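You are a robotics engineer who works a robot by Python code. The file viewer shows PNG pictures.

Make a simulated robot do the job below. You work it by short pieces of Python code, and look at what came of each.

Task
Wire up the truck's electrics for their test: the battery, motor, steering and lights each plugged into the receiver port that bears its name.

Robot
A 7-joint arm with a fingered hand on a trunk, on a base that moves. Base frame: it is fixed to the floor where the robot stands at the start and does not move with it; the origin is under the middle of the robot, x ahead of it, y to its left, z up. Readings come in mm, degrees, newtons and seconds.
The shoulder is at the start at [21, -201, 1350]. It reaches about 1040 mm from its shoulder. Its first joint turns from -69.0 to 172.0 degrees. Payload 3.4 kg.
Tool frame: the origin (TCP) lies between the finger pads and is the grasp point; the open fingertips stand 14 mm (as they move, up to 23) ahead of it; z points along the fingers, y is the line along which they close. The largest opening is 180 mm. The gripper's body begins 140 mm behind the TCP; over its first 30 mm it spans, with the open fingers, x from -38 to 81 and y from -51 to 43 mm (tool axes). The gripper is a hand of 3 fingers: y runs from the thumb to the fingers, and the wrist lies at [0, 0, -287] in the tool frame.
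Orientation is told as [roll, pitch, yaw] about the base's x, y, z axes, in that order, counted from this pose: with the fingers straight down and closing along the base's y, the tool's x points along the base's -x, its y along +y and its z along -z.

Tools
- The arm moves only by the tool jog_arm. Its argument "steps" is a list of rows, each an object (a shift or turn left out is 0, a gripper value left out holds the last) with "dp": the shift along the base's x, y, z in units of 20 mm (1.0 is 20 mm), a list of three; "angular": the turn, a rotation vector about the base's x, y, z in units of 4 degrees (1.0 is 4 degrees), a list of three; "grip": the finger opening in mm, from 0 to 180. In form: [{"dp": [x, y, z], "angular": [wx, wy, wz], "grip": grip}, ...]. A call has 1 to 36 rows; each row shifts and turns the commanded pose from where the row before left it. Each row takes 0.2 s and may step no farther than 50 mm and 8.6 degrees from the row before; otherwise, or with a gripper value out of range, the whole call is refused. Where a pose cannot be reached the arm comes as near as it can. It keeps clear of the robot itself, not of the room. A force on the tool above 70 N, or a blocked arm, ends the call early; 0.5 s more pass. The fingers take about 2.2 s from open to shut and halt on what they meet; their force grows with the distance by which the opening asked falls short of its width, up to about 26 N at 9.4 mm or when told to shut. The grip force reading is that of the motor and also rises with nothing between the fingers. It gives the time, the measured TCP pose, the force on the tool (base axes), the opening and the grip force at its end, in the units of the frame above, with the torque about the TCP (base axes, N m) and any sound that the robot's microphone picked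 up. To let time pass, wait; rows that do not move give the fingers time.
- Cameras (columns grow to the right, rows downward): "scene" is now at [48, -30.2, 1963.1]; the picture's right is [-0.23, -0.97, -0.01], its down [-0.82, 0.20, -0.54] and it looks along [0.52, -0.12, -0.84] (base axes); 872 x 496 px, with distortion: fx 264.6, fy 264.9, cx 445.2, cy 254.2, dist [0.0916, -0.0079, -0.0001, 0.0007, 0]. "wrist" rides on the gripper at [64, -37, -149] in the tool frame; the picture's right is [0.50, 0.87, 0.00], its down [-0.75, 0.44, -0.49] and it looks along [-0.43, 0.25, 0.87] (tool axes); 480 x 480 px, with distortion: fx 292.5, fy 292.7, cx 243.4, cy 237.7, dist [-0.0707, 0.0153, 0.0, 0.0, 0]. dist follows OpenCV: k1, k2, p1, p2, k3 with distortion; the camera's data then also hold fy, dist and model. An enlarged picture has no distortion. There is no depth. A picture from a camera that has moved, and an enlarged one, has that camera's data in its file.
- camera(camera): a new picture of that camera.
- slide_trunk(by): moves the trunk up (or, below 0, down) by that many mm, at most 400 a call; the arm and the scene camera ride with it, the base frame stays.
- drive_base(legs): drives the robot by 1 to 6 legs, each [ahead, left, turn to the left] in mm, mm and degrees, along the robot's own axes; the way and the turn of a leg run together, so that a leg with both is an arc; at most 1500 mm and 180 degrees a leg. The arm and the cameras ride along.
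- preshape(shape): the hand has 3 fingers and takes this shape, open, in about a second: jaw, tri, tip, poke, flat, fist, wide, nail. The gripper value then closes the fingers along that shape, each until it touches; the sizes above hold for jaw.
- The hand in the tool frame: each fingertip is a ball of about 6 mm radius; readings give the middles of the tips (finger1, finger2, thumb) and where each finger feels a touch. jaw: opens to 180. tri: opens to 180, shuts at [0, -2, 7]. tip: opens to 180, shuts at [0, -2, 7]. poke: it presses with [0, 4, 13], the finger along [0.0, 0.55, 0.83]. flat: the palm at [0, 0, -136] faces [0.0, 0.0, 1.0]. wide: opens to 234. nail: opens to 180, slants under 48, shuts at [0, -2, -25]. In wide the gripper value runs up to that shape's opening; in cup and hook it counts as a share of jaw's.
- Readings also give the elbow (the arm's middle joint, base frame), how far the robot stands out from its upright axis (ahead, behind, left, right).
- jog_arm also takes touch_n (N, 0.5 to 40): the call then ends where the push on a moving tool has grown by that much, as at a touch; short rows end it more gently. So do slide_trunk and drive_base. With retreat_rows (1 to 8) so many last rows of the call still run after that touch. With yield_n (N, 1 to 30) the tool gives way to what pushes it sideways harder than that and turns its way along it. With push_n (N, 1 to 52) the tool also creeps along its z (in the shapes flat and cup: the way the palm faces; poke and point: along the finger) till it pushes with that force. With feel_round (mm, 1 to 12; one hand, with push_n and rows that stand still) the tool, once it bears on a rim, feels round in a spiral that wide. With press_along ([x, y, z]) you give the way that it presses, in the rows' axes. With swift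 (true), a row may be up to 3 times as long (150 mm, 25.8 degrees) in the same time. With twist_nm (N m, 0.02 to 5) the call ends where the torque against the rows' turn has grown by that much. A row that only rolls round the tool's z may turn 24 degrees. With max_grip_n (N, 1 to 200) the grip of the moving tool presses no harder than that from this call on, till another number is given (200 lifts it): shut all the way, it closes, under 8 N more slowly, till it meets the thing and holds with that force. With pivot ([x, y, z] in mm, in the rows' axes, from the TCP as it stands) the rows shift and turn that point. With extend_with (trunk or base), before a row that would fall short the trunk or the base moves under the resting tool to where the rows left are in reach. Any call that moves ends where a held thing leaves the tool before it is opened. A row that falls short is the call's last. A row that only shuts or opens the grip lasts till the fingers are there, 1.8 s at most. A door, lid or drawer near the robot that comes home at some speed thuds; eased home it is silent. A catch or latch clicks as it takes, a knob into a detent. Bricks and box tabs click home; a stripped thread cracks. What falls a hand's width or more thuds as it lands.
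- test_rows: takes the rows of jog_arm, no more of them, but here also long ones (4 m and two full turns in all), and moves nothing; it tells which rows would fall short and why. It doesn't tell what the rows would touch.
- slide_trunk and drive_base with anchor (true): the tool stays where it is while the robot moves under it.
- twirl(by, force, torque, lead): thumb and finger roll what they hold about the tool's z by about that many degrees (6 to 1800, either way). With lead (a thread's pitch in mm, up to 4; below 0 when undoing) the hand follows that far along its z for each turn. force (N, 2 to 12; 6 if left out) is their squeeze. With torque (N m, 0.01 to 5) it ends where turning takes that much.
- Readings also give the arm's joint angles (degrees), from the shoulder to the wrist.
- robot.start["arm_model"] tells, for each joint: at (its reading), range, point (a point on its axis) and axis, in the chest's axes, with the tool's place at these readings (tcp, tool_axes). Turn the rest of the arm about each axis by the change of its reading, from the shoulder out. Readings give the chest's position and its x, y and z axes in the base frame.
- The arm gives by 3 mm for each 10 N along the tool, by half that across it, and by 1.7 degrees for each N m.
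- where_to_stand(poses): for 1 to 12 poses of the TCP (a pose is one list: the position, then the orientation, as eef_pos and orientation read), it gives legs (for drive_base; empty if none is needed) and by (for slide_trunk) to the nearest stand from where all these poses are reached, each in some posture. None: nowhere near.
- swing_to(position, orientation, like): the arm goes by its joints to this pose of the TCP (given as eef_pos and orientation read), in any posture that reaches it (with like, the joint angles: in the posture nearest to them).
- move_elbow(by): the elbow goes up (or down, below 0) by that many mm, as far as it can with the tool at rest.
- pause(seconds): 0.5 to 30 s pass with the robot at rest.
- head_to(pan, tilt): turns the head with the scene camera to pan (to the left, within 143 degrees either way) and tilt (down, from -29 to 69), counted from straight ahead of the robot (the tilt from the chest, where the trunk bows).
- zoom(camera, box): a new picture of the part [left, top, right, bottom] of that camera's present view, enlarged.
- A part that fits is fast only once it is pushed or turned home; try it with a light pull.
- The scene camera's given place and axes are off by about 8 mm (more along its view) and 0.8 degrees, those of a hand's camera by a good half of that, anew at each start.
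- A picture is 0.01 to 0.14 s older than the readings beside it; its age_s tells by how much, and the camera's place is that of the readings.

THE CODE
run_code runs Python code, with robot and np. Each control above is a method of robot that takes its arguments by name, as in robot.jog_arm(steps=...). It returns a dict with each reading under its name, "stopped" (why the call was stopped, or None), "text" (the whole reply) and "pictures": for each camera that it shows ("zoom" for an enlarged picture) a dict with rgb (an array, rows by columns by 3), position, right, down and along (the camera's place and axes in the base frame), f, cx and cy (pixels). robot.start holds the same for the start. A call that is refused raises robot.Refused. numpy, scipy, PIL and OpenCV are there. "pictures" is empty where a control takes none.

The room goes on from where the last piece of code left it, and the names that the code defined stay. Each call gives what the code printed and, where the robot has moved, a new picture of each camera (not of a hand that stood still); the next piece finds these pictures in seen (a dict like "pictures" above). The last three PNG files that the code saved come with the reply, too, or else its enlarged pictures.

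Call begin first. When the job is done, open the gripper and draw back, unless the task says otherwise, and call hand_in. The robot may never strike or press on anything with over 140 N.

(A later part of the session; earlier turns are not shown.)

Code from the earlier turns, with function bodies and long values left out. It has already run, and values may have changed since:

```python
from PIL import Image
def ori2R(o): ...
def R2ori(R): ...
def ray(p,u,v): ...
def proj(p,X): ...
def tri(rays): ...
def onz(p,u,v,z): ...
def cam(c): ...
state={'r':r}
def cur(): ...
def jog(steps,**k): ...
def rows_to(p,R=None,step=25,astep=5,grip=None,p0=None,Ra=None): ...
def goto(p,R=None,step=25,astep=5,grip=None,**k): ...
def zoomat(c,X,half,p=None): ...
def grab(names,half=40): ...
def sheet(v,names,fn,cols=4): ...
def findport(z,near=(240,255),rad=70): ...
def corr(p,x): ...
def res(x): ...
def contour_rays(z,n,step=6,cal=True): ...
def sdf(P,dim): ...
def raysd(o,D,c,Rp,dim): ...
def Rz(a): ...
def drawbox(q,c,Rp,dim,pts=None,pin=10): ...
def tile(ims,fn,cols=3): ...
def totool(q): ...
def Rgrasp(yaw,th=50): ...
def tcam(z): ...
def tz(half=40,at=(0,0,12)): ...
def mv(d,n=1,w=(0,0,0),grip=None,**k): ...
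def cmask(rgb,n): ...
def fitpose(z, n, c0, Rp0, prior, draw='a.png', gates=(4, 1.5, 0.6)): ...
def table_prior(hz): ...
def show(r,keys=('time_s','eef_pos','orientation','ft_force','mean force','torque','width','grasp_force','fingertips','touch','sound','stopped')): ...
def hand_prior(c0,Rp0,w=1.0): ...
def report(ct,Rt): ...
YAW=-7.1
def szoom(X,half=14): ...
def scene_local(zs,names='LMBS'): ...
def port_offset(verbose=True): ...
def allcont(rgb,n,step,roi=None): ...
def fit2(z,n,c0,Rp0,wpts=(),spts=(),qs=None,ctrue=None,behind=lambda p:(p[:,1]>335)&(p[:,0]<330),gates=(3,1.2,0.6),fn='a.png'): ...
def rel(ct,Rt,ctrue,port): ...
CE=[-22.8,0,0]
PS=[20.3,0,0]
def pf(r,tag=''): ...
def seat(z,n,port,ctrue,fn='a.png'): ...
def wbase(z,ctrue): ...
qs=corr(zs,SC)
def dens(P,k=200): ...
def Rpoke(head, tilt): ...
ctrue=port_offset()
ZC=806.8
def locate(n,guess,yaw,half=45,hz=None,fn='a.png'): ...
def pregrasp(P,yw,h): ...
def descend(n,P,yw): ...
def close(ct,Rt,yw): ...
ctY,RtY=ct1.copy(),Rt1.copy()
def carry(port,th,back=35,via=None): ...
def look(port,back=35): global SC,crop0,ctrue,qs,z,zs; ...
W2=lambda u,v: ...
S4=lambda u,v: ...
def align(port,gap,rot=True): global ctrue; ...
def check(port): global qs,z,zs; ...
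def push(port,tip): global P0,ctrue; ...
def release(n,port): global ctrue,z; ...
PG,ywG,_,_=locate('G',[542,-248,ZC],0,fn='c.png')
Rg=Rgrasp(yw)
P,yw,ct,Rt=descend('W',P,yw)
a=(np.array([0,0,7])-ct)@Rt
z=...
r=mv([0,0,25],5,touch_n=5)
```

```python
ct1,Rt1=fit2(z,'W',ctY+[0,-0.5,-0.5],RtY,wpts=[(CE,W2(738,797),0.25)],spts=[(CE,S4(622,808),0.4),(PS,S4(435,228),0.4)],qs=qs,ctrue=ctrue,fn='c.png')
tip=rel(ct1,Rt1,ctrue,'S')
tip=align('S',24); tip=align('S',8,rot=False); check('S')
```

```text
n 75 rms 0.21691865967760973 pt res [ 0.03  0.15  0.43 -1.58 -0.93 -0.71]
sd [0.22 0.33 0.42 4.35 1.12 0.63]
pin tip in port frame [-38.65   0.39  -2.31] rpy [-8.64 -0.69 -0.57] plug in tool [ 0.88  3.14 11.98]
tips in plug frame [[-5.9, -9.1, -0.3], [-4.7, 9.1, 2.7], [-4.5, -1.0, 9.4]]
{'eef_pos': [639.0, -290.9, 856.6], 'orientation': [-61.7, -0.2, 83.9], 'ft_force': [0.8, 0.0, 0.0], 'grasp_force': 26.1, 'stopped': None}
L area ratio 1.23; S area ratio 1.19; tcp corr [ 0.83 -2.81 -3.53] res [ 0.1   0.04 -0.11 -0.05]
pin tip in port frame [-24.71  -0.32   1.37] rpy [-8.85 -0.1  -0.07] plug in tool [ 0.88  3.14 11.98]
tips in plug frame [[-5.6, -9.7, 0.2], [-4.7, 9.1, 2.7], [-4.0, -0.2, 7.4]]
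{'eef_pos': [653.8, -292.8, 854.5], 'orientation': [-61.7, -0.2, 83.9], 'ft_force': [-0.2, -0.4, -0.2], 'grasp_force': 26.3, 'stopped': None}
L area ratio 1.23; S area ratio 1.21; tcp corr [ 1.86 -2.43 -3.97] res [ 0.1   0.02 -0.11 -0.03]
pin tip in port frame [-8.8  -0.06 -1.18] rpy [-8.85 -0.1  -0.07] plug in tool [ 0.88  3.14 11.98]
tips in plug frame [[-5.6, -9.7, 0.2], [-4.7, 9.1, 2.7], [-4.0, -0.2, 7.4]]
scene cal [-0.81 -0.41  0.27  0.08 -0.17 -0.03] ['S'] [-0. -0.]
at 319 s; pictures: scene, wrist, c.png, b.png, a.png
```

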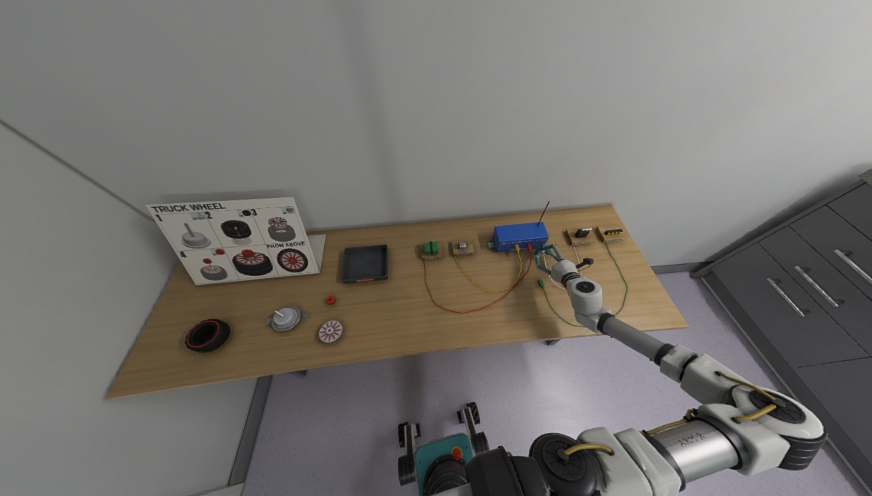

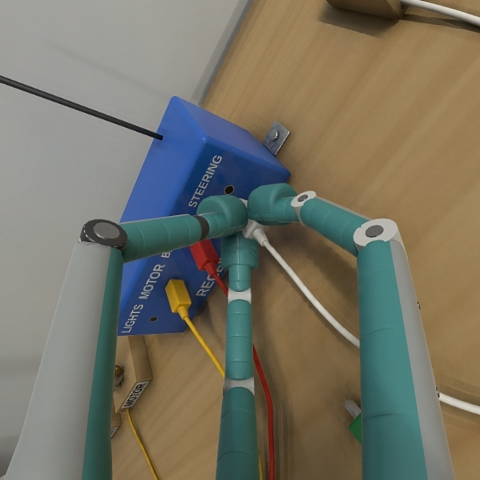

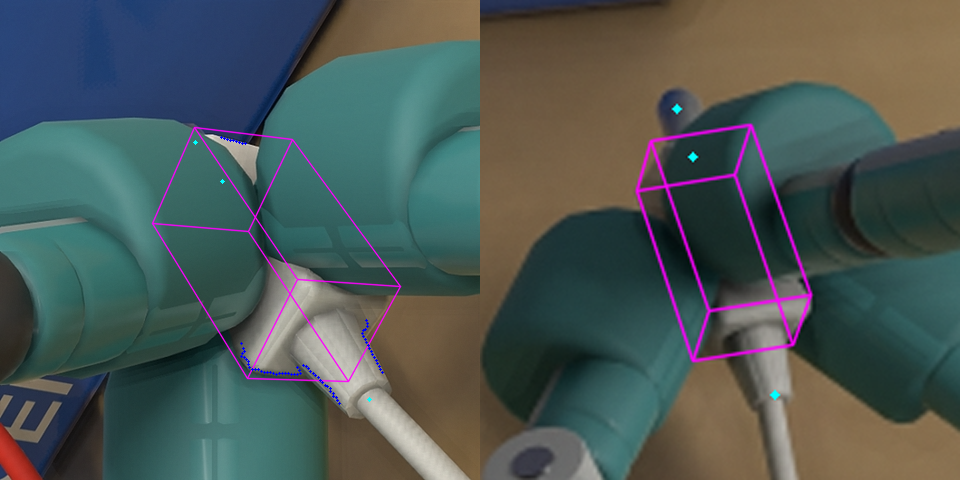

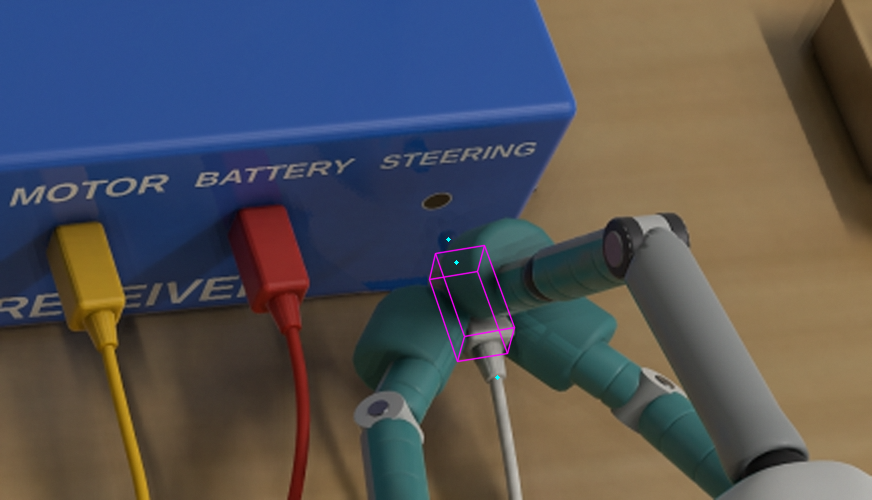

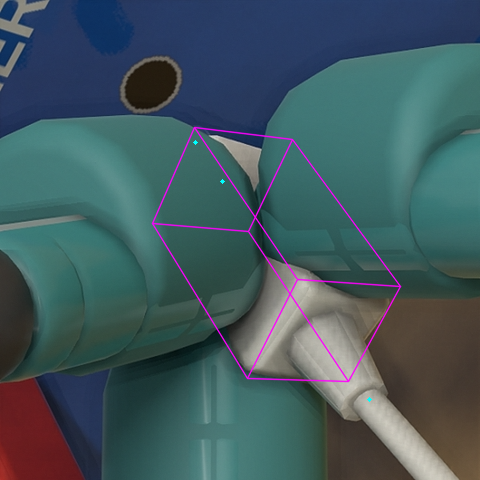

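```python
tip=align('S',5,rot=False)
snap=push('S',tip); check('S')
```

```text
{'eef_pos': [660.2, -293.2, 858.2], 'orientation': [-61.7, -0.1, 83.9], 'ft_force': [0.4, 0.3, 0.2], 'grasp_force': 25.6, 'stopped': None}
L area ratio 1.23; S area ratio 0.77; tcp corr [-0.41 -3.28 -4.83] res [0.02 0.  ]
pin tip in port frame [-4.52 -0.9   1.46] rpy [-8.85 -0.1  -0.07] plug in tool [ 0.88  3.14 11.98]
tips in plug frame [[-5.6, -9.7, 0.2], [-4.7, 9.1, 2.7], [-4.0, -0.2, 7.4]]
-1.0 d [ 2.43  0.71 -2.9 ] F [-0.1  -0.04  0.06] grip 25.8 tips [[10.3, 4.4, 6.1], [-8.6, 4.2, 7.4], [-0.1, -1.4, 5.0]] [] 
0.5 d [ 3.72  0.87 -1.7 ] F [0.06 0.09 0.02] grip 26.2 tips [[10.3, 4.4, 6.1], [-8.6, 4.2, 7.4], [-0.1, -1.4, 5.0]] [] 
2.0 d [ 5.36 -0.14 -3.8 ] F [-0.73 -0.52 -0.05] grip 26.1 tips [[10.3, 4.4, 6.1], [-8.6, 4.2, 7.4], [-0.1, -1.4, 5.0]] [] 
3.5 d [ 6.7   0.43 -2.1 ] F [-1.28 -0.89 -0.1 ] grip 25.5 tips [[10.3, 4.4, 6.1], [-8.6, 4.2, 7.4], [-0.1, -1.4, 5.0]] [] 
5.0 d [ 6.13  0.16 -4.1 ] F [-2.93 -1.15 -0.06] grip 26.2 tips [[10.3, 4.4, 6.1], [-8.6, 4.2, 7.4], [0.1, -2.0, 4.4]] [] 
6.5 d [ 7.59  0.54 -3.7 ] F [-3.45 -1.09  0.4 ] grip 26.3 tips [[10.3, 4.4, 6.1], [-8.6, 4.2, 7.4], [0.1, -2.0, 4.4]] [] 
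8.0 d [ 8.82  1.2  -2.1 ] F [-4.83 -1.39  0.65] grip 25.7 tips [[10.3, 4.4, 6.1], [-8.6, 4.2, 7.4], [0.1, -2.0, 4.4]] [] 
9.5 d [10.61  1.42 -3.4 ] F [-5.97 -1.45  0.74] grip 26.6 tips [[9.7, 6.3, 6.2], [-8.6, 4.2, 7.4], [0.1, -2.0, 4.4]] [] 
11.0 d [10.37  0.89 -2.8 ] F [-8.24 -0.82  0.97] grip 26.0 tips [[9.7, 6.3, 6.2], [-8.6, 4.2, 7.4], [0.1, -2.0, 4.4]] [] 
12.5 d [10.31  0.58 -4.1 ] F [-10.27  -0.05   1.44] grip 25.9 tips [[9.7, 6.3, 6.2], [-8.6, 4.2, 7.4], [-0.2, -0.7, 3.8]] [] 
14.0 d [13.62  0.69 -2.6 ] F [-8.5  -0.08  1.31] grip 25.9 tips [[9.7, 6.3, 6.2], [-8.6, 4.2, 7.4], [0.2, -1.2, 3.8]] [] 
15.5 d [15.11  0.87 -2.7 ] F [-7.76  0.06  0.6 ] grip 26.0 tips [[9.7, 6.3, 6.2], [-8.6, 4.2, 7.4], [0.2, -1.2, 3.8]] ['heard: snap'] 
17.0 d [15.59  0.23 -1.8 ] F [-10.36  -0.21   1.6 ] grip 26.1 tips [[9.7, 6.3, 6.2], [-8.6, 4.2, 7.4], [0.2, -1.2, 3.8]] [] 
18.5 d [15.69  0.24 -1.9 ] F [-12.24  -0.63   2.84] grip 25.8 tips [[9.7, 6.3, 6.2], [-8.6, 4.2, 7.4], [0.2, -1.2, 3.8]] [] 
L area ratio 1.24; tcp corr [-0.23 -3.34 -4.58] res [0.01 0.  ]
pin tip in port frame [11.32 -0.73 -0.3 ] rpy [-8.76  0.1  -0.17] plug in tool [ 0.88  3.14 11.98]
tips in plug frame [[-6.4, -8.8, -1.4], [-4.7, 9.1, 2.7], [-5.1, -0.6, 7.7]]
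snap True
no scene cal
at 338 s; pictures: scene, wrist, b.png, a.png
```

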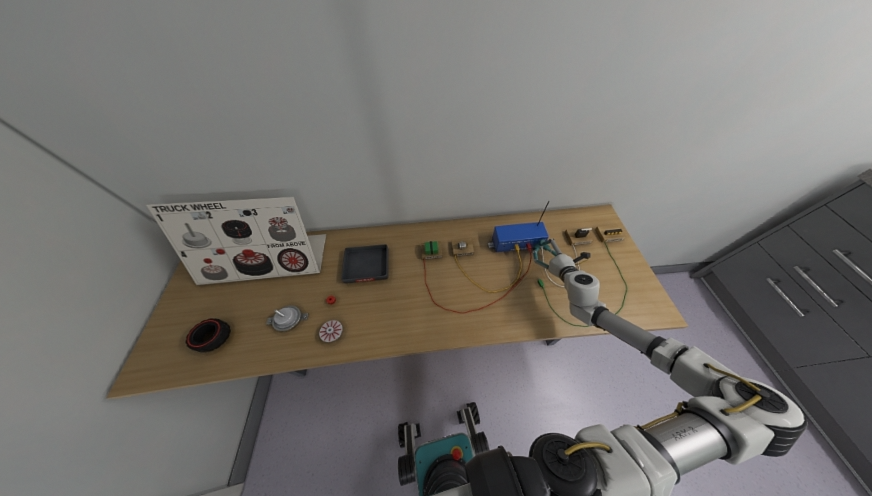

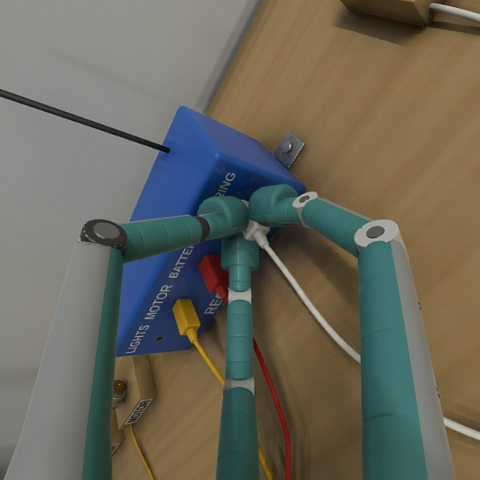

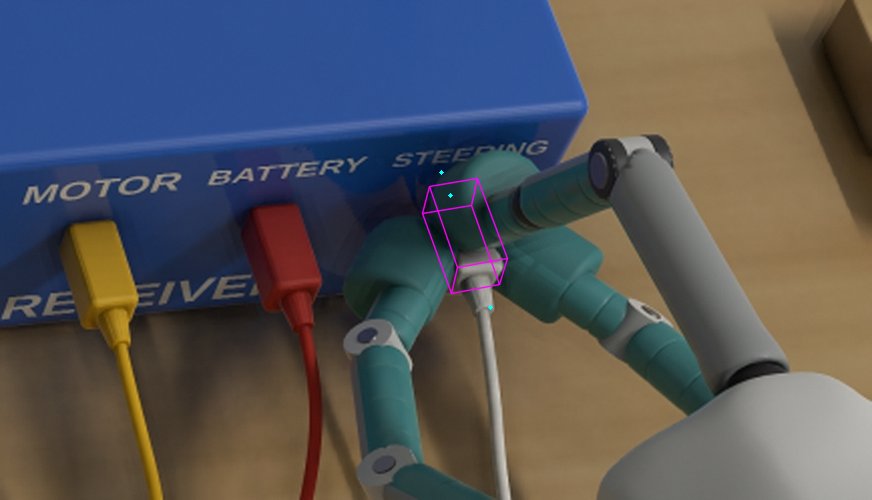

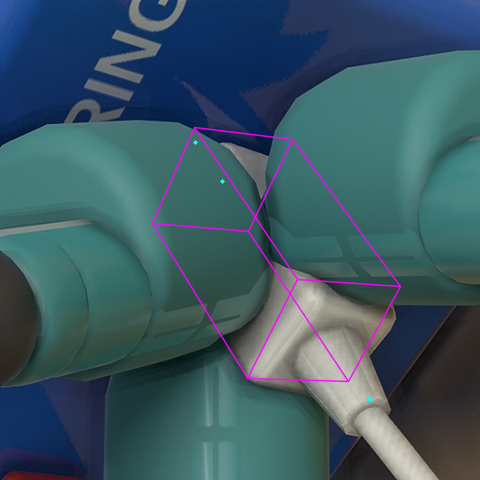

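```python
release('W','S')
r=goto([545,-255,895],Rgrasp(2,45),grip=100,step=15,astep=3); state['r']=robot.pause(seconds=0.5); show(state['r'],('eef_pos','joint angles','stopped'))
zs=szoom([560,-300,810],52); Image.fromarray(zs['rgb']).save('b.png')
```

```text
-10.6 -9.8 -6.2 -6.2 -1.6 -0.6 2.3  d [14.81  0.03 -3.2 ] F [ 2.35 -1.89  0.97] grip 26.1 tips [[9.7, 5.1, 5.2], [-9.4, 4.4, 8.1], [-0.9, -2.1, 4.1]] [] 
 d [14.67  0.32 -3.3 ] F [ 0.3  -0.64  0.31] grip 0.0 tips [[15.6, 10.3, 7.2], [-16.1, 9.6, 6.7], [0.5, -18.2, 6.9]] [] 
L area ratio 1.24; tcp corr [-0.3  -2.8  -3.76] res [0.   0.01]
fit rms 0.141 n 128
W S body front in port frame [ 0.21 -0.05 -0.57] rpy [ 1.98 -0.12 -1.57]
{'eef_pos': [666.4, -293.2, 879.2], 'ft_force': [-0.1, 0.6, -0.5], 'stopped': None}
{'eef_pos': [641.4, -289.8, 922.9], 'ft_force': [-0.6, 0.4, 0.3], 'stopped': None}
{'eef_pos': [545.8, -253.8, 896.1], 'joint angles': [42.9, 111.8, -60.9, 132.3, 43.7, -25.3, -120.6], 'stopped': None}
at 355 s; pictures: scene, wrist, a.png, b.png
```

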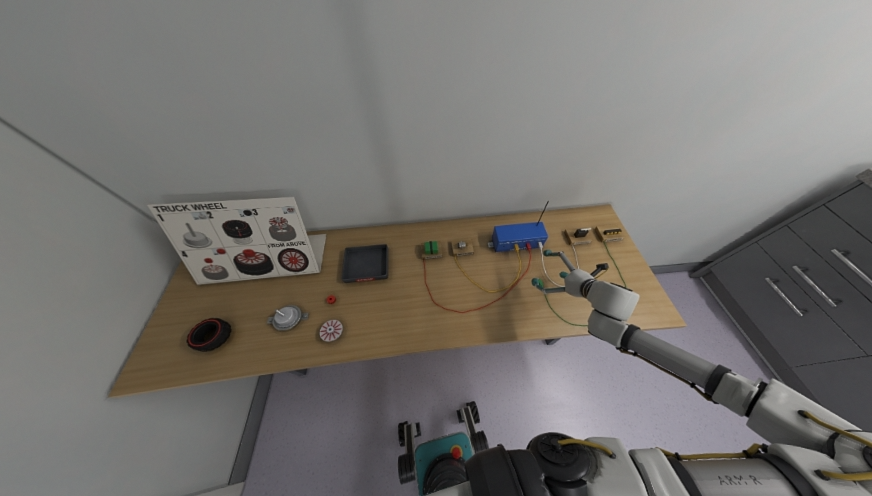

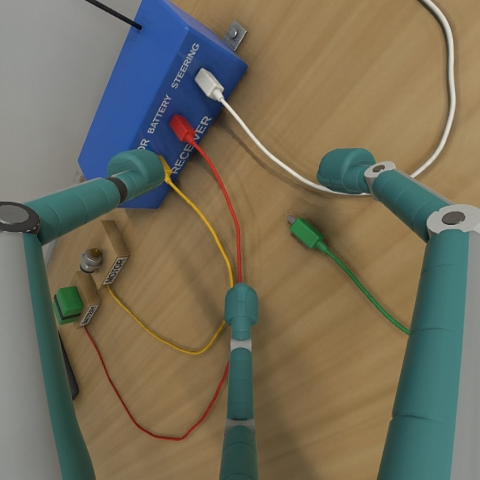

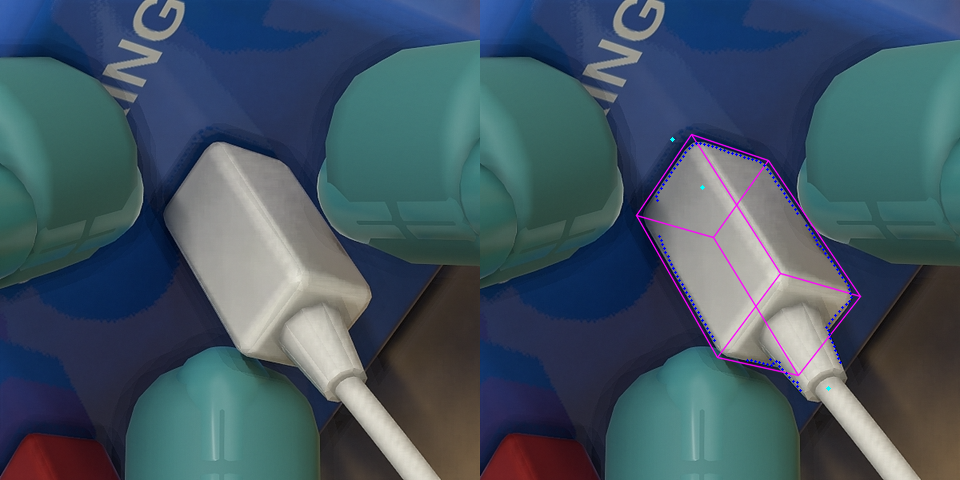

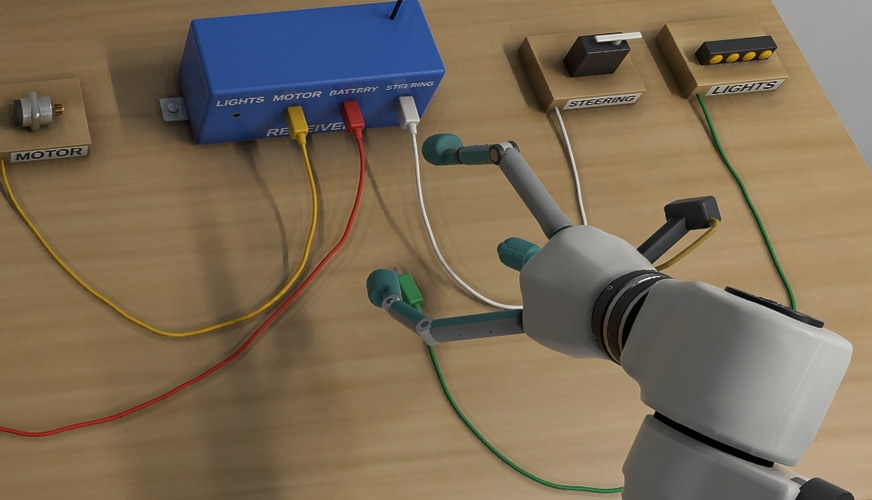

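```python
p0=robot.start['pictures']['scene']
G=np.array([onz(p0,*uv,800) for uv in [(474,292),(475,310),(482,320),(497,324),(515,320),(528,308),(533,292),(528,275),(523,259)]]); print(G[:,:2].round().tolist(),np.linalg.norm(np.diff(G,axis=0),axis=1).sum())
r=robot.drive_base(legs=[[0,130,0]],anchor=True); state['r']=r; show(r,('eef_pos','orientation','robot x, y, heading','joint angles','stopped'))
P,yw=PG.copy(),ywG; Rg=Rgrasp(yw)
r=goto(pregrasp(P,yw,55),Rg,grip=28,step=10,astep=3); r=jog([{},{},{}])
r=goto(pregrasp(P,yw,18),Rg,step=6,touch_n=3); state['r']=robot.pause(seconds=0.5); print(r['joint angles'])
P,yw,ct,Rt=locate('G',P,yw,fn='a.png')
a=(np.array([0,0,7])-ct)@Rt; r=mv(Rz(yw)@[-3.3-a[0],-a[1],22-a[2]])
P,yw,ct,Rt=descend('G',P,yw)
a=(np.array([0,0,7])-ct)@Rt
if abs(a[1])<2.5 and abs(a[0]+3)<3 and cur()[0][2]<820.5:
    close(ct,Rt,yw)
    z=tz(40); Image.fromarray(z['rgb']).save('a.png')
```

```text
[[531.0, -281.0], [445.0, -259.0], [393.0, -276.0], [361.0, -334.0], [360.0, -418.0], [399.0, -496.0], [467.0, -550.0], [557.0, -564.0], [648.0, -577.0]] 651.1708178312463
{'eef_pos': [546.2, -254.7, 896.3], 'orientation': [-44.8, -0.3, 91.6], 'robot x, y, heading': [-2.5, 368.6, 0.5], 'joint angles': [13.4, 124.6, -49.8, 115.0, 67.2, 4.9, -136.5], 'stopped': None}
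[58.8, 109.1, -84.7, 115.1, 49.0, -7.8, -138.0]
fit rms 0.106 n 97
G at [ 542.72 -246.57  806.83] yaw 2.0 axis pt in plug frame [-0.58 -0.31 26.27]
{'time_s': 367.7, 'eef_pos': [534.0, -245.6, 817.7], 'orientation': [-49.9, 0.0, 91.7], 'ft_force': [0.9, 0.1, 2.6], 'torque': [0.02, 0.01, -0.01], 'width': 25.2, 'grasp_force': 0.1, 'fingertips': [[14.9, 7.4, 7.8], [-15.8, 8.2, 6.6], [-0.1, -18.0, 7.1]], 'touch': [[13.2, 11.0, 13.5], [-13.4, 12.2, 14.8], None], 'stopped': "stopped in row 14: the force on the tool changed by as much as was asked; the commanded pose now lies on the row's line, as far along as the tool got"}
fit rms 0.087 n 124
G at [ 542.97 -246.15  807.01] yaw 2.1 axis pt in plug frame [-3.37  1.03  7.29]
shift [ 0.8 -1.   0. ]
{'time_s': 371.0, 'eef_pos': [535.1, -247.0, 818.6], 'orientation': [-49.9, 0.0, 91.7], 'ft_force': [-0.8, 0.0, 1.0], 'torque': [0.01, 0.0, -0.01], 'width': 19.1, 'grasp_force': 0.1, 'fingertips': [[14.0, 7.6, 8.0], [-14.0, 7.9, 7.7], [0.6, -15.9, 7.2]], 'touch': [[12.1, 11.0, 14.7], None, None], 'stopped': None}
{'time_s': 373.3, 'eef_pos': [535.4, -247.3, 818.4], 'orientation': [-49.9, 0.0, 91.7], 'ft_force': [-0.1, 1.1, 0.1], 'mean force': [0.05, 0.02, -0.18], 'torque': [0.03, 0.02, -0.04], 'width': 15.1, 'grasp_force': 20.8, 'fingertips': [[9.0, 3.7, 6.2], [-10.8, 3.1, 6.0], [-0.1, -4.5, 3.3]], 'touch': [[6.5, 3.3, 6.8], [-7.0, 3.6, 5.0], [-0.7, -1.5, 5.5]], 'stopped': None}
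{'time_s': 374.7, 'eef_pos': [536.2, -247.8, 826.9], 'orientation': [-49.9, 0.0, 91.7], 'ft_force': [-0.1, -0.7, -0.2], 'torque': [-0.01, -0.01, -0.01], 'width': 15.0, 'grasp_force': 20.4, 'fingertips': [[9.0, 3.7, 6.2], [-10.2, 4.3, 5.3], [-0.1, -4.5, 3.3]], 'touch': [[6.3, 3.0, 5.9], [-7.9, 3.9, 5.4], [-0.2, -1.6, 4.8]], 'stopped': None}
{'time_s': 376.2, 'eef_pos': [536.0, -248.0, 826.8], 'orientation': [-49.9, 0.0, 91.7], 'ft_force': [-0.8, 0.9, -0.5], 'mean force': [-0.13, 0.23, -0.25], 'torque': [0.02, -0.02, -0.02], 'width': 15.1, 'grasp_force': 25.9, 'fingertips': [[8.4, 3.2, 5.4], [-9.7, 3.1, 4.2], [-0.2, -3.1, 2.6]], 'touch': [[6.1, 3.5, 5.1], [-7.5, 2.7, 4.9], [-0.5, -0.1, 4.7]], 'stopped': None}
at 376 s; pictures: scene, wrist, c.png, a.png
```

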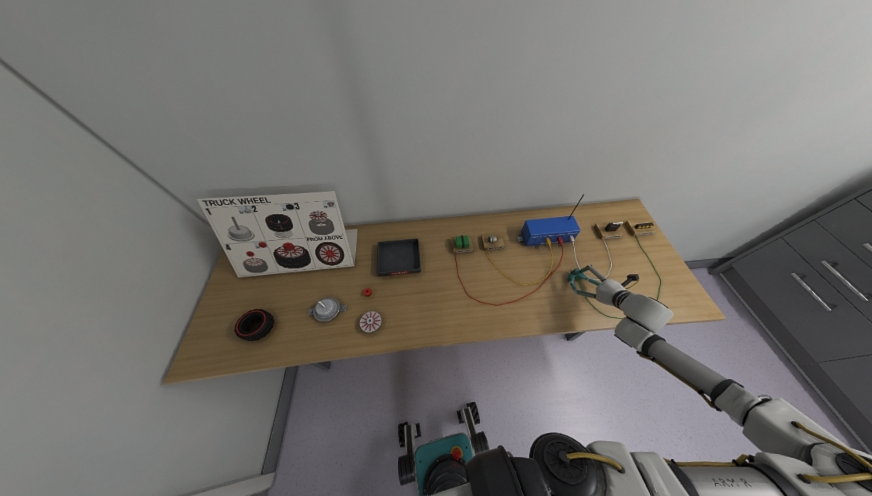

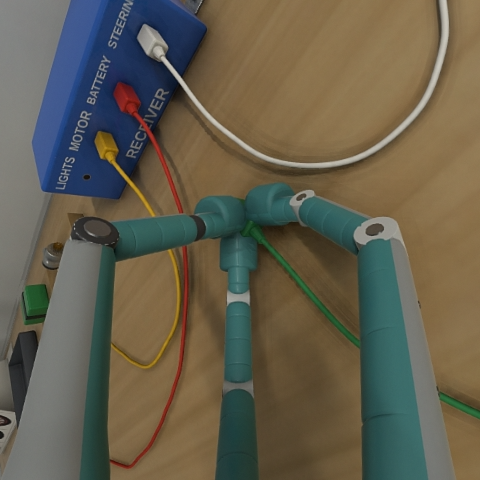

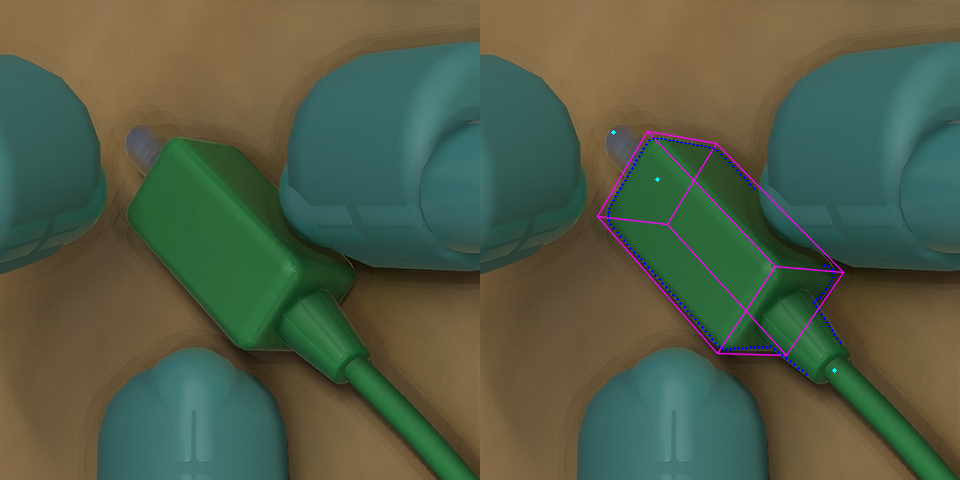

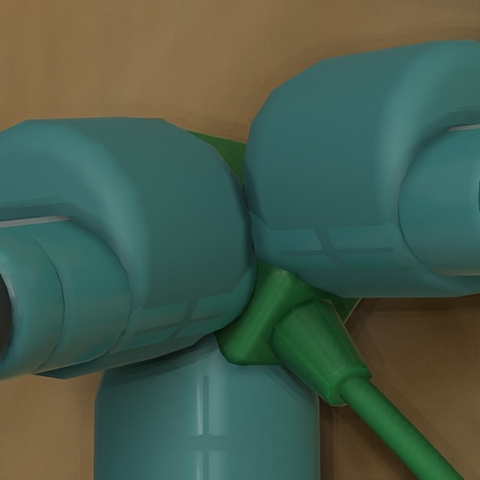

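```python
r=mv([0,0,60],10,touch_n=5); show(r,('eef_pos','ft_force','grasp_force','joint angles','stopped'))
Rm=Rgrasp(YAW,55)
print(robot.test_rows(steps=rows_to([575,-140,885],Rm,step=6,astep=1))['text'])
r=goto([575,-140,885],Rm,step=6,astep=1,touch_n=5); show(r,('eef_pos','ft_force','grasp_force','joint angles','stopped'))
zs=szoom([560,-280,810],60); Image.fromarray(zs['rgb']).save('c.png')
OFF=np.array([0.4,-3.1,-3.3])
carry('L',62,38); print(state['r']['joint angles']); look('L',38)
```

```text
{'eef_pos': [535.0, -246.4, 887.9], 'ft_force': [-0.2, -0.8, -0.2], 'grasp_force': 26.0, 'joint angles': [41.5, 115.7, -68.2, 117.7, 54.5, -4.0, -136.3], 'stopped': None}
every row is in reach
fingertips at the last pose, as now bent (base frame): [[577.0, -150.0, 878.0], [578.0, -131.0, 877.0], [581.0, -141.0, 884.0]]
{'eef_pos': [576.0, -140.8, 883.8], 'ft_force': [0.9, 0.6, 0.4], 'grasp_force': 26.0, 'joint angles': [79.4, 103.6, -98.8, 128.7, 14.5, -32.7, -101.5], 'stopped': None}
{'time_s': 389.0, 'eef_pos': [641.3, -144.2, 852.9], 'orientation': [-61.9, -0.2, 82.8], 'ft_force': [-0.7, -0.3, 0.0], 'mean force': [0.08, -0.16, -0.23], 'torque': [-0.01, -0.03, 0.01], 'width': 12.5, 'grasp_force': 26.4, 'fingertips': [[8.4, 3.2, 5.4], [-11.2, 3.6, 4.7], [-0.6, -4.3, 4.3]], 'touch': [[6.2, 2.5, 4.5], [-7.4, 4.0, 4.9], [0.0, 0.0, 5.1]], 'stopped': None}
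[82.0, 93.5, -107.1, 114.6, -9.9, -28.3, -78.3]
L area ratio 1.21; tcp corr [ 0.76 -2.05 -2.29] res [-0.01  0.01]
scene cal [-1.12 -0.55  0.34  0.1  -0.24 -0.05] ['L'] [-0. -0.]
crop origin [363 235]
at 389 s; pictures: scene, wrist, c.png, a.png, b.png
```

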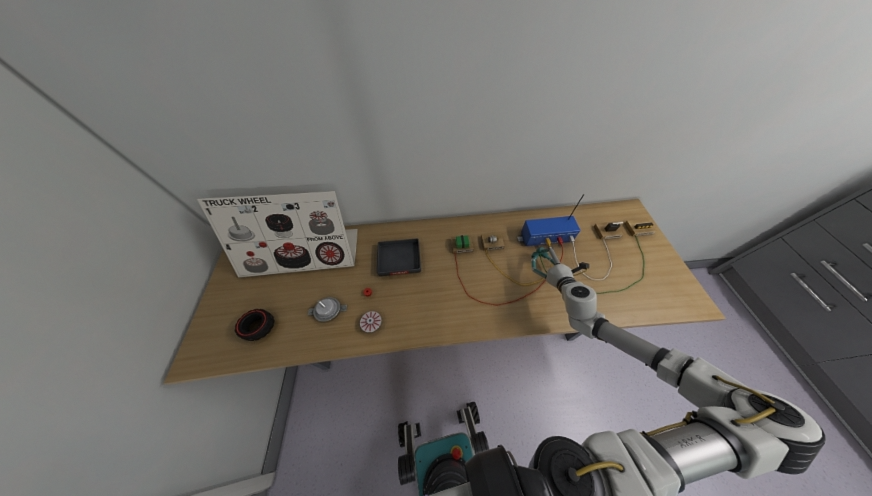

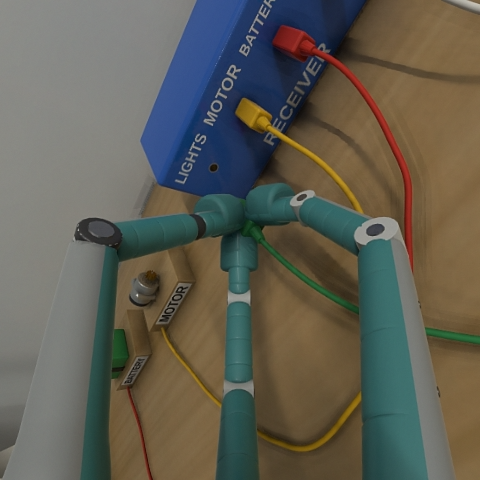

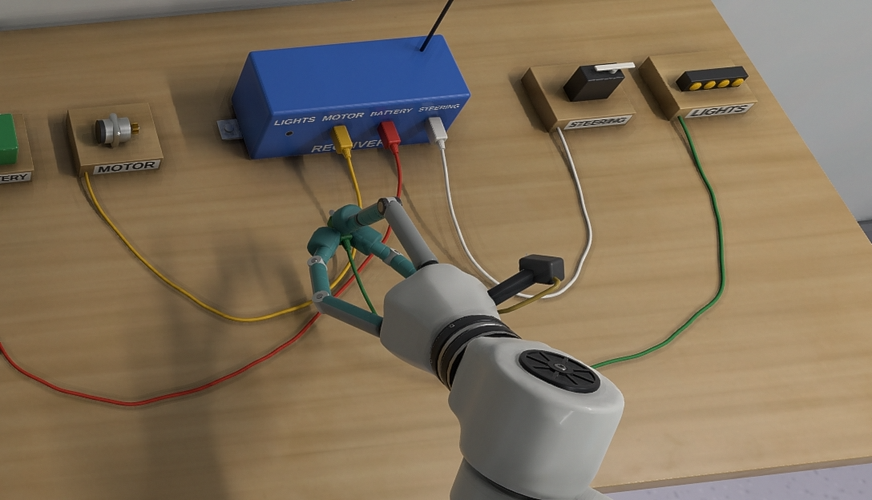

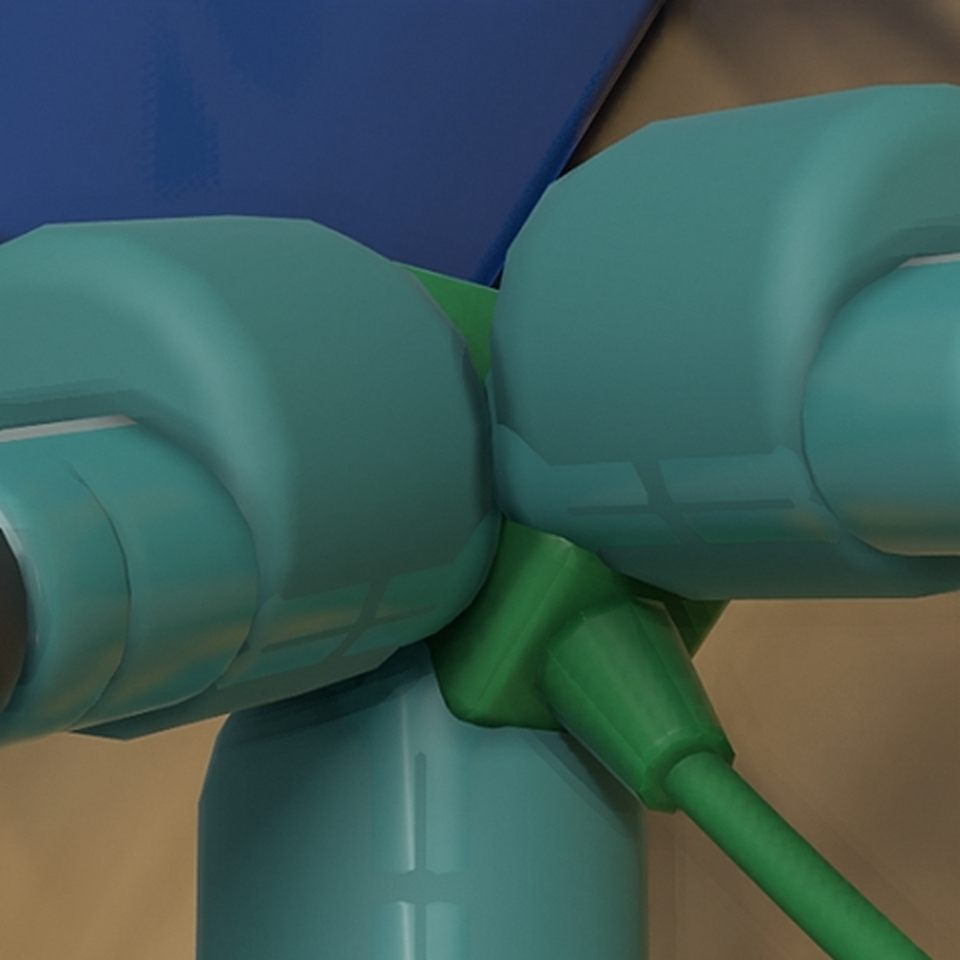

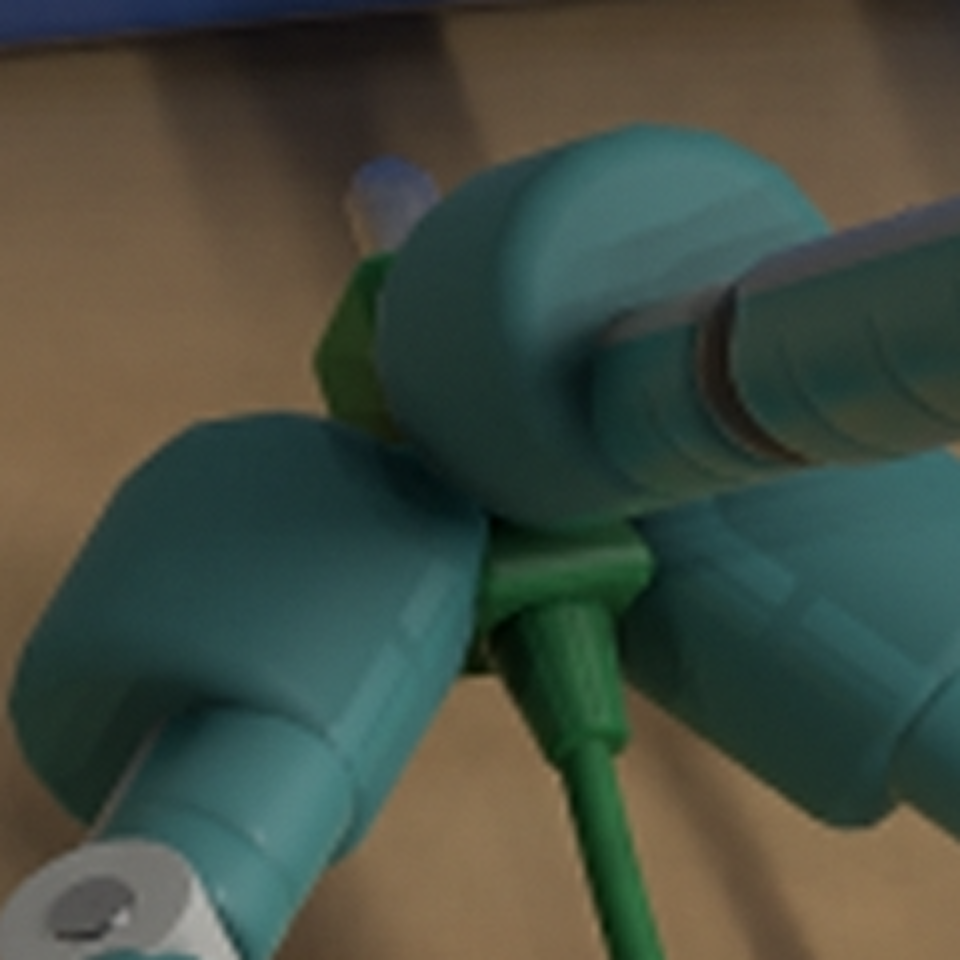

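```python
ct1,Rt1=fit2(z,'G',ctY+[0,-1.5,-0.5],RtY,wpts=[(CE,W2(690,770),0.25)],spts=[(CE,S4(591,746),0.4),(PS,S4(393,201),0.4)],qs=qs,ctrue=ctrue,fn='c.png',behind=lambda p:(p[:,1]>330)&(p[:,0]<320))
tip=rel(ct1,Rt1,ctrue,'L')
OFF=np.array([0.76,-2.05,-2.29])
tip=align('L',24); tip=align('L',9,rot=False); check('L')
```

```text
n 59 rms 0.25649373169600953 pt res [-1.38  0.62  0.26  0.17 -0.12 -0.61]
sd [0.19 0.28 0.39 3.6  1.11 0.65]
pin tip in port frame [-37.96   2.13  -1.06] rpy [-5.15  1.43  0.07] plug in tool [-0.61  1.39 14.14]
tips in plug frame [[-8.6, -9.2, 1.5], [-9.4, 10.4, 3.2], [-6.2, -0.9, 9.5]]
{'eef_pos': [654.8, -149.0, 853.6], 'orientation': [-63.3, -0.2, 82.9], 'ft_force': [-0.5, -0.6, -1.1], 'grasp_force': 25.6, 'stopped': None}
L area ratio 1.23; tcp corr [ 0.71 -1.85 -2.28] res [-0.  0.]
pin tip in port frame [-23.82  -0.91   0.59] rpy [-5.16  0.03  0.16] plug in tool [-0.61  1.39 14.14]
tips in plug frame [[-9.1, -9.8, 0.3], [-9.4, 10.4, 3.2], [-6.2, -0.9, 9.5]]
{'eef_pos': [670.9, -149.2, 853.3], 'orientation': [-63.3, -0.2, 82.9], 'ft_force': [0.6, -0.2, -0.6], 'grasp_force': 26.3, 'stopped': None}
L area ratio 1.21; tcp corr [ 0.1  -1.77 -3.18] res [0.01 0.01]
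pin tip in port frame [-8.56  1.07 -0.71] rpy [-5.16  0.03  0.16] plug in tool [-0.61  1.39 14.14]
tips in plug frame [[-8.9, -10.7, 2.1], [-9.4, 10.4, 3.2], [-6.2, -0.9, 9.5]]
scene cal [-1.11 -0.53  0.34  0.1  -0.24 -0.05] ['L'] [-0. -0.]
at 393 s; pictures: scene, wrist, c.png, b.png, a.png
```

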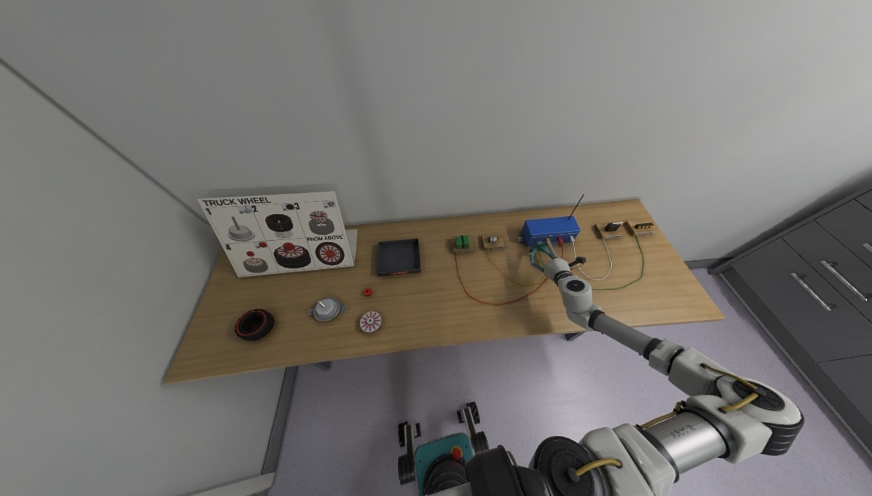

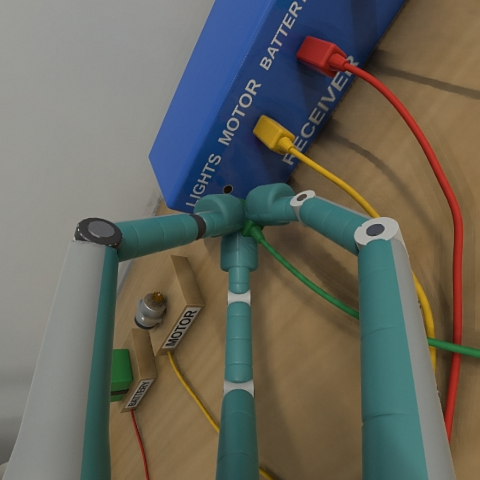

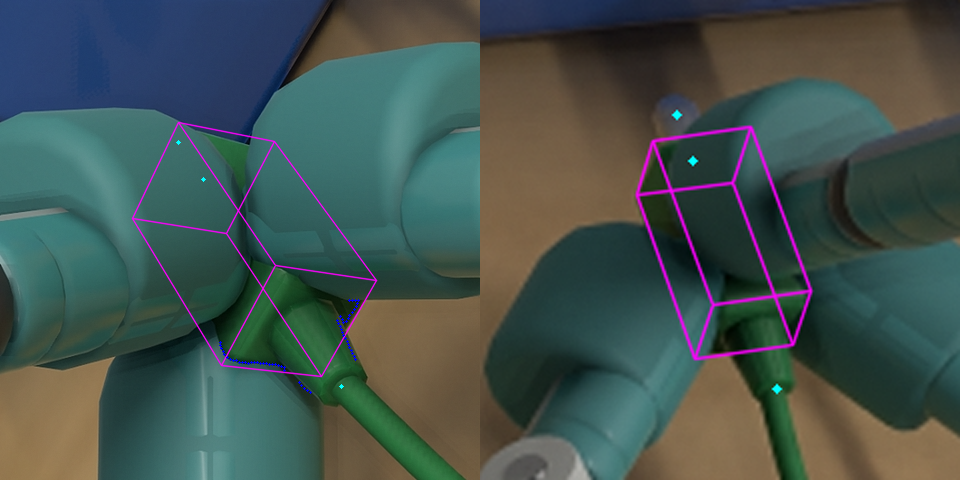

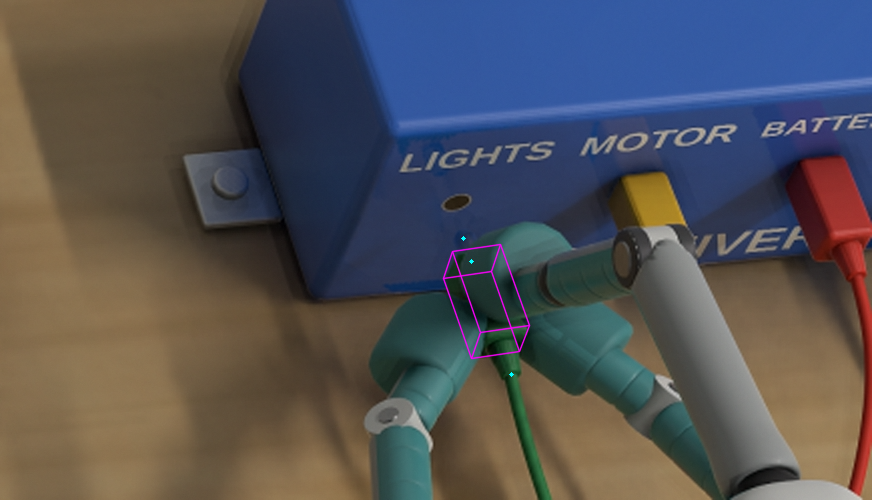

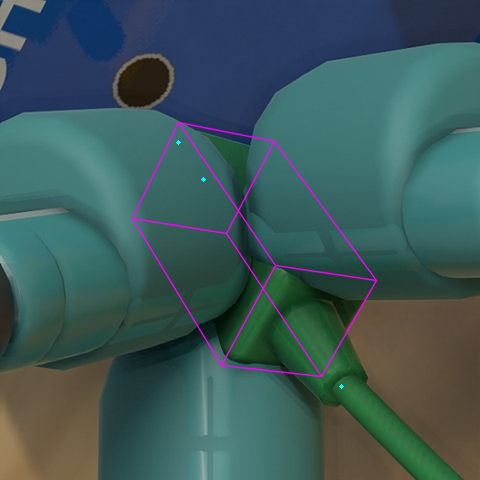

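```python
snap=push('L',np.array([tip[0],tip[1]*0.9,tip[2]*0.7])); check('L')
```

```text
-1.0 d [ 6.06 -1.76 -0.2 ] F [ 0.47  0.23 -0.28] grip 25.9 tips [[9.9, 2.6, 4.8], [-11.2, 3.6, 4.7], [-0.6, -4.3, 4.3]] [] 
0.5 d [7.52 0.33 0.4 ] F [ 0.04 -0.    0.18] grip 26.1 tips [[9.9, 2.6, 4.8], [-11.2, 3.6, 4.7], [-0.6, -4.3, 4.3]] [] 
2.0 d [8.73 0.28 0.3 ] F [-0.7  -0.48 -0.71] grip 25.9 tips [[9.5, 4.2, 4.2], [-9.2, 4.7, 4.7], [-0.6, -4.3, 4.3]] [] 
3.5 d [ 9.86 -0.69  0.3 ] F [-1.6  -0.34 -0.13] grip 25.8 tips [[9.5, 4.2, 4.2], [-9.2, 4.7, 4.7], [-0.6, -4.3, 4.3]] [] 
5.0 d [11.61 -0.97  1.3 ] F [-2.55 -0.61  0.14] grip 26.4 tips [[9.5, 4.2, 4.2], [-9.2, 4.7, 4.7], [-0.6, -4.3, 4.3]] [] 
6.5 d [12.45 -1.27  1.5 ] F [-4.21 -0.19  0.71] grip 25.8 tips [[9.5, 4.2, 4.2], [-9.2, 4.7, 4.7], [-0.6, -4.3, 4.3]] [] 
8.0 d [13.31 -0.86  0.5 ] F [-5.41 -0.2   0.32] grip 26.2 tips [[9.5, 4.2, 4.2], [-9.2, 4.7, 4.7], [-0.6, -4.3, 4.3]] [] 
9.5 d [14.15 -1.16  0.7 ] F [-7.43 -0.8   0.33] grip 25.8 tips [[9.5, 4.2, 4.2], [-9.2, 4.7, 4.7], [-0.6, -4.3, 4.3]] [] 
11.0 d [14.4   0.08  0.5 ] F [-8.73 -1.11  0.83] grip 25.9 tips [[9.5, 4.2, 4.2], [-9.2, 4.7, 4.7], [-0.6, -4.3, 4.3]] [] 
12.5 d [14.76 -0.38  0.6 ] F [-9.43 -0.37  0.93] grip 25.8 tips [[9.5, 4.2, 4.2], [-9.2, 4.7, 4.7], [-0.6, -4.3, 4.3]] [] 
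14.0 d [17.86 -0.19 -1.1 ] F [-8.56 -0.37  0.97] grip 26.4 tips [[9.5, 4.2, 4.2], [-9.2, 4.7, 4.7], [-0.6, -4.3, 4.3]] [] 
15.5 d [18.95 -0.86  0.7 ] F [-8.55 -0.4   0.91] grip 25.9 tips [[9.5, 4.2, 4.2], [-9.2, 4.7, 4.7], [-0.6, -4.3, 4.3]] ['heard: snap'] 
17.0 d [19.16 -0.94  0.8 ] F [-9.92 -0.22  1.86] grip 25.7 tips [[9.5, 4.2, 4.2], [-9.2, 4.7, 4.7], [-0.6, -4.3, 4.3]] [] 
18.5 d [19.22 -1.43  0.7 ] F [-14.25  -0.67   3.29] grip 26.0 tips [[9.5, 4.2, 4.2], [-9.6, 5.0, 4.8], [-0.4, -2.9, 4.1]] [] 
L area ratio 0.18; tcp corr [ 0.76 -2.05 -2.29] res []
pin tip in port frame [11.36 -0.61  0.89] rpy [-5.06  0.03  0.06] plug in tool [-0.61  1.39 14.14]
tips in plug frame [[-10.2, -10.2, 1.0], [-9.9, 8.9, 1.8], [-7.0, -1.0, 8.3]]
snap True
no scene cal
at 410 s; pictures: scene, wrist, b.png, a.png
```

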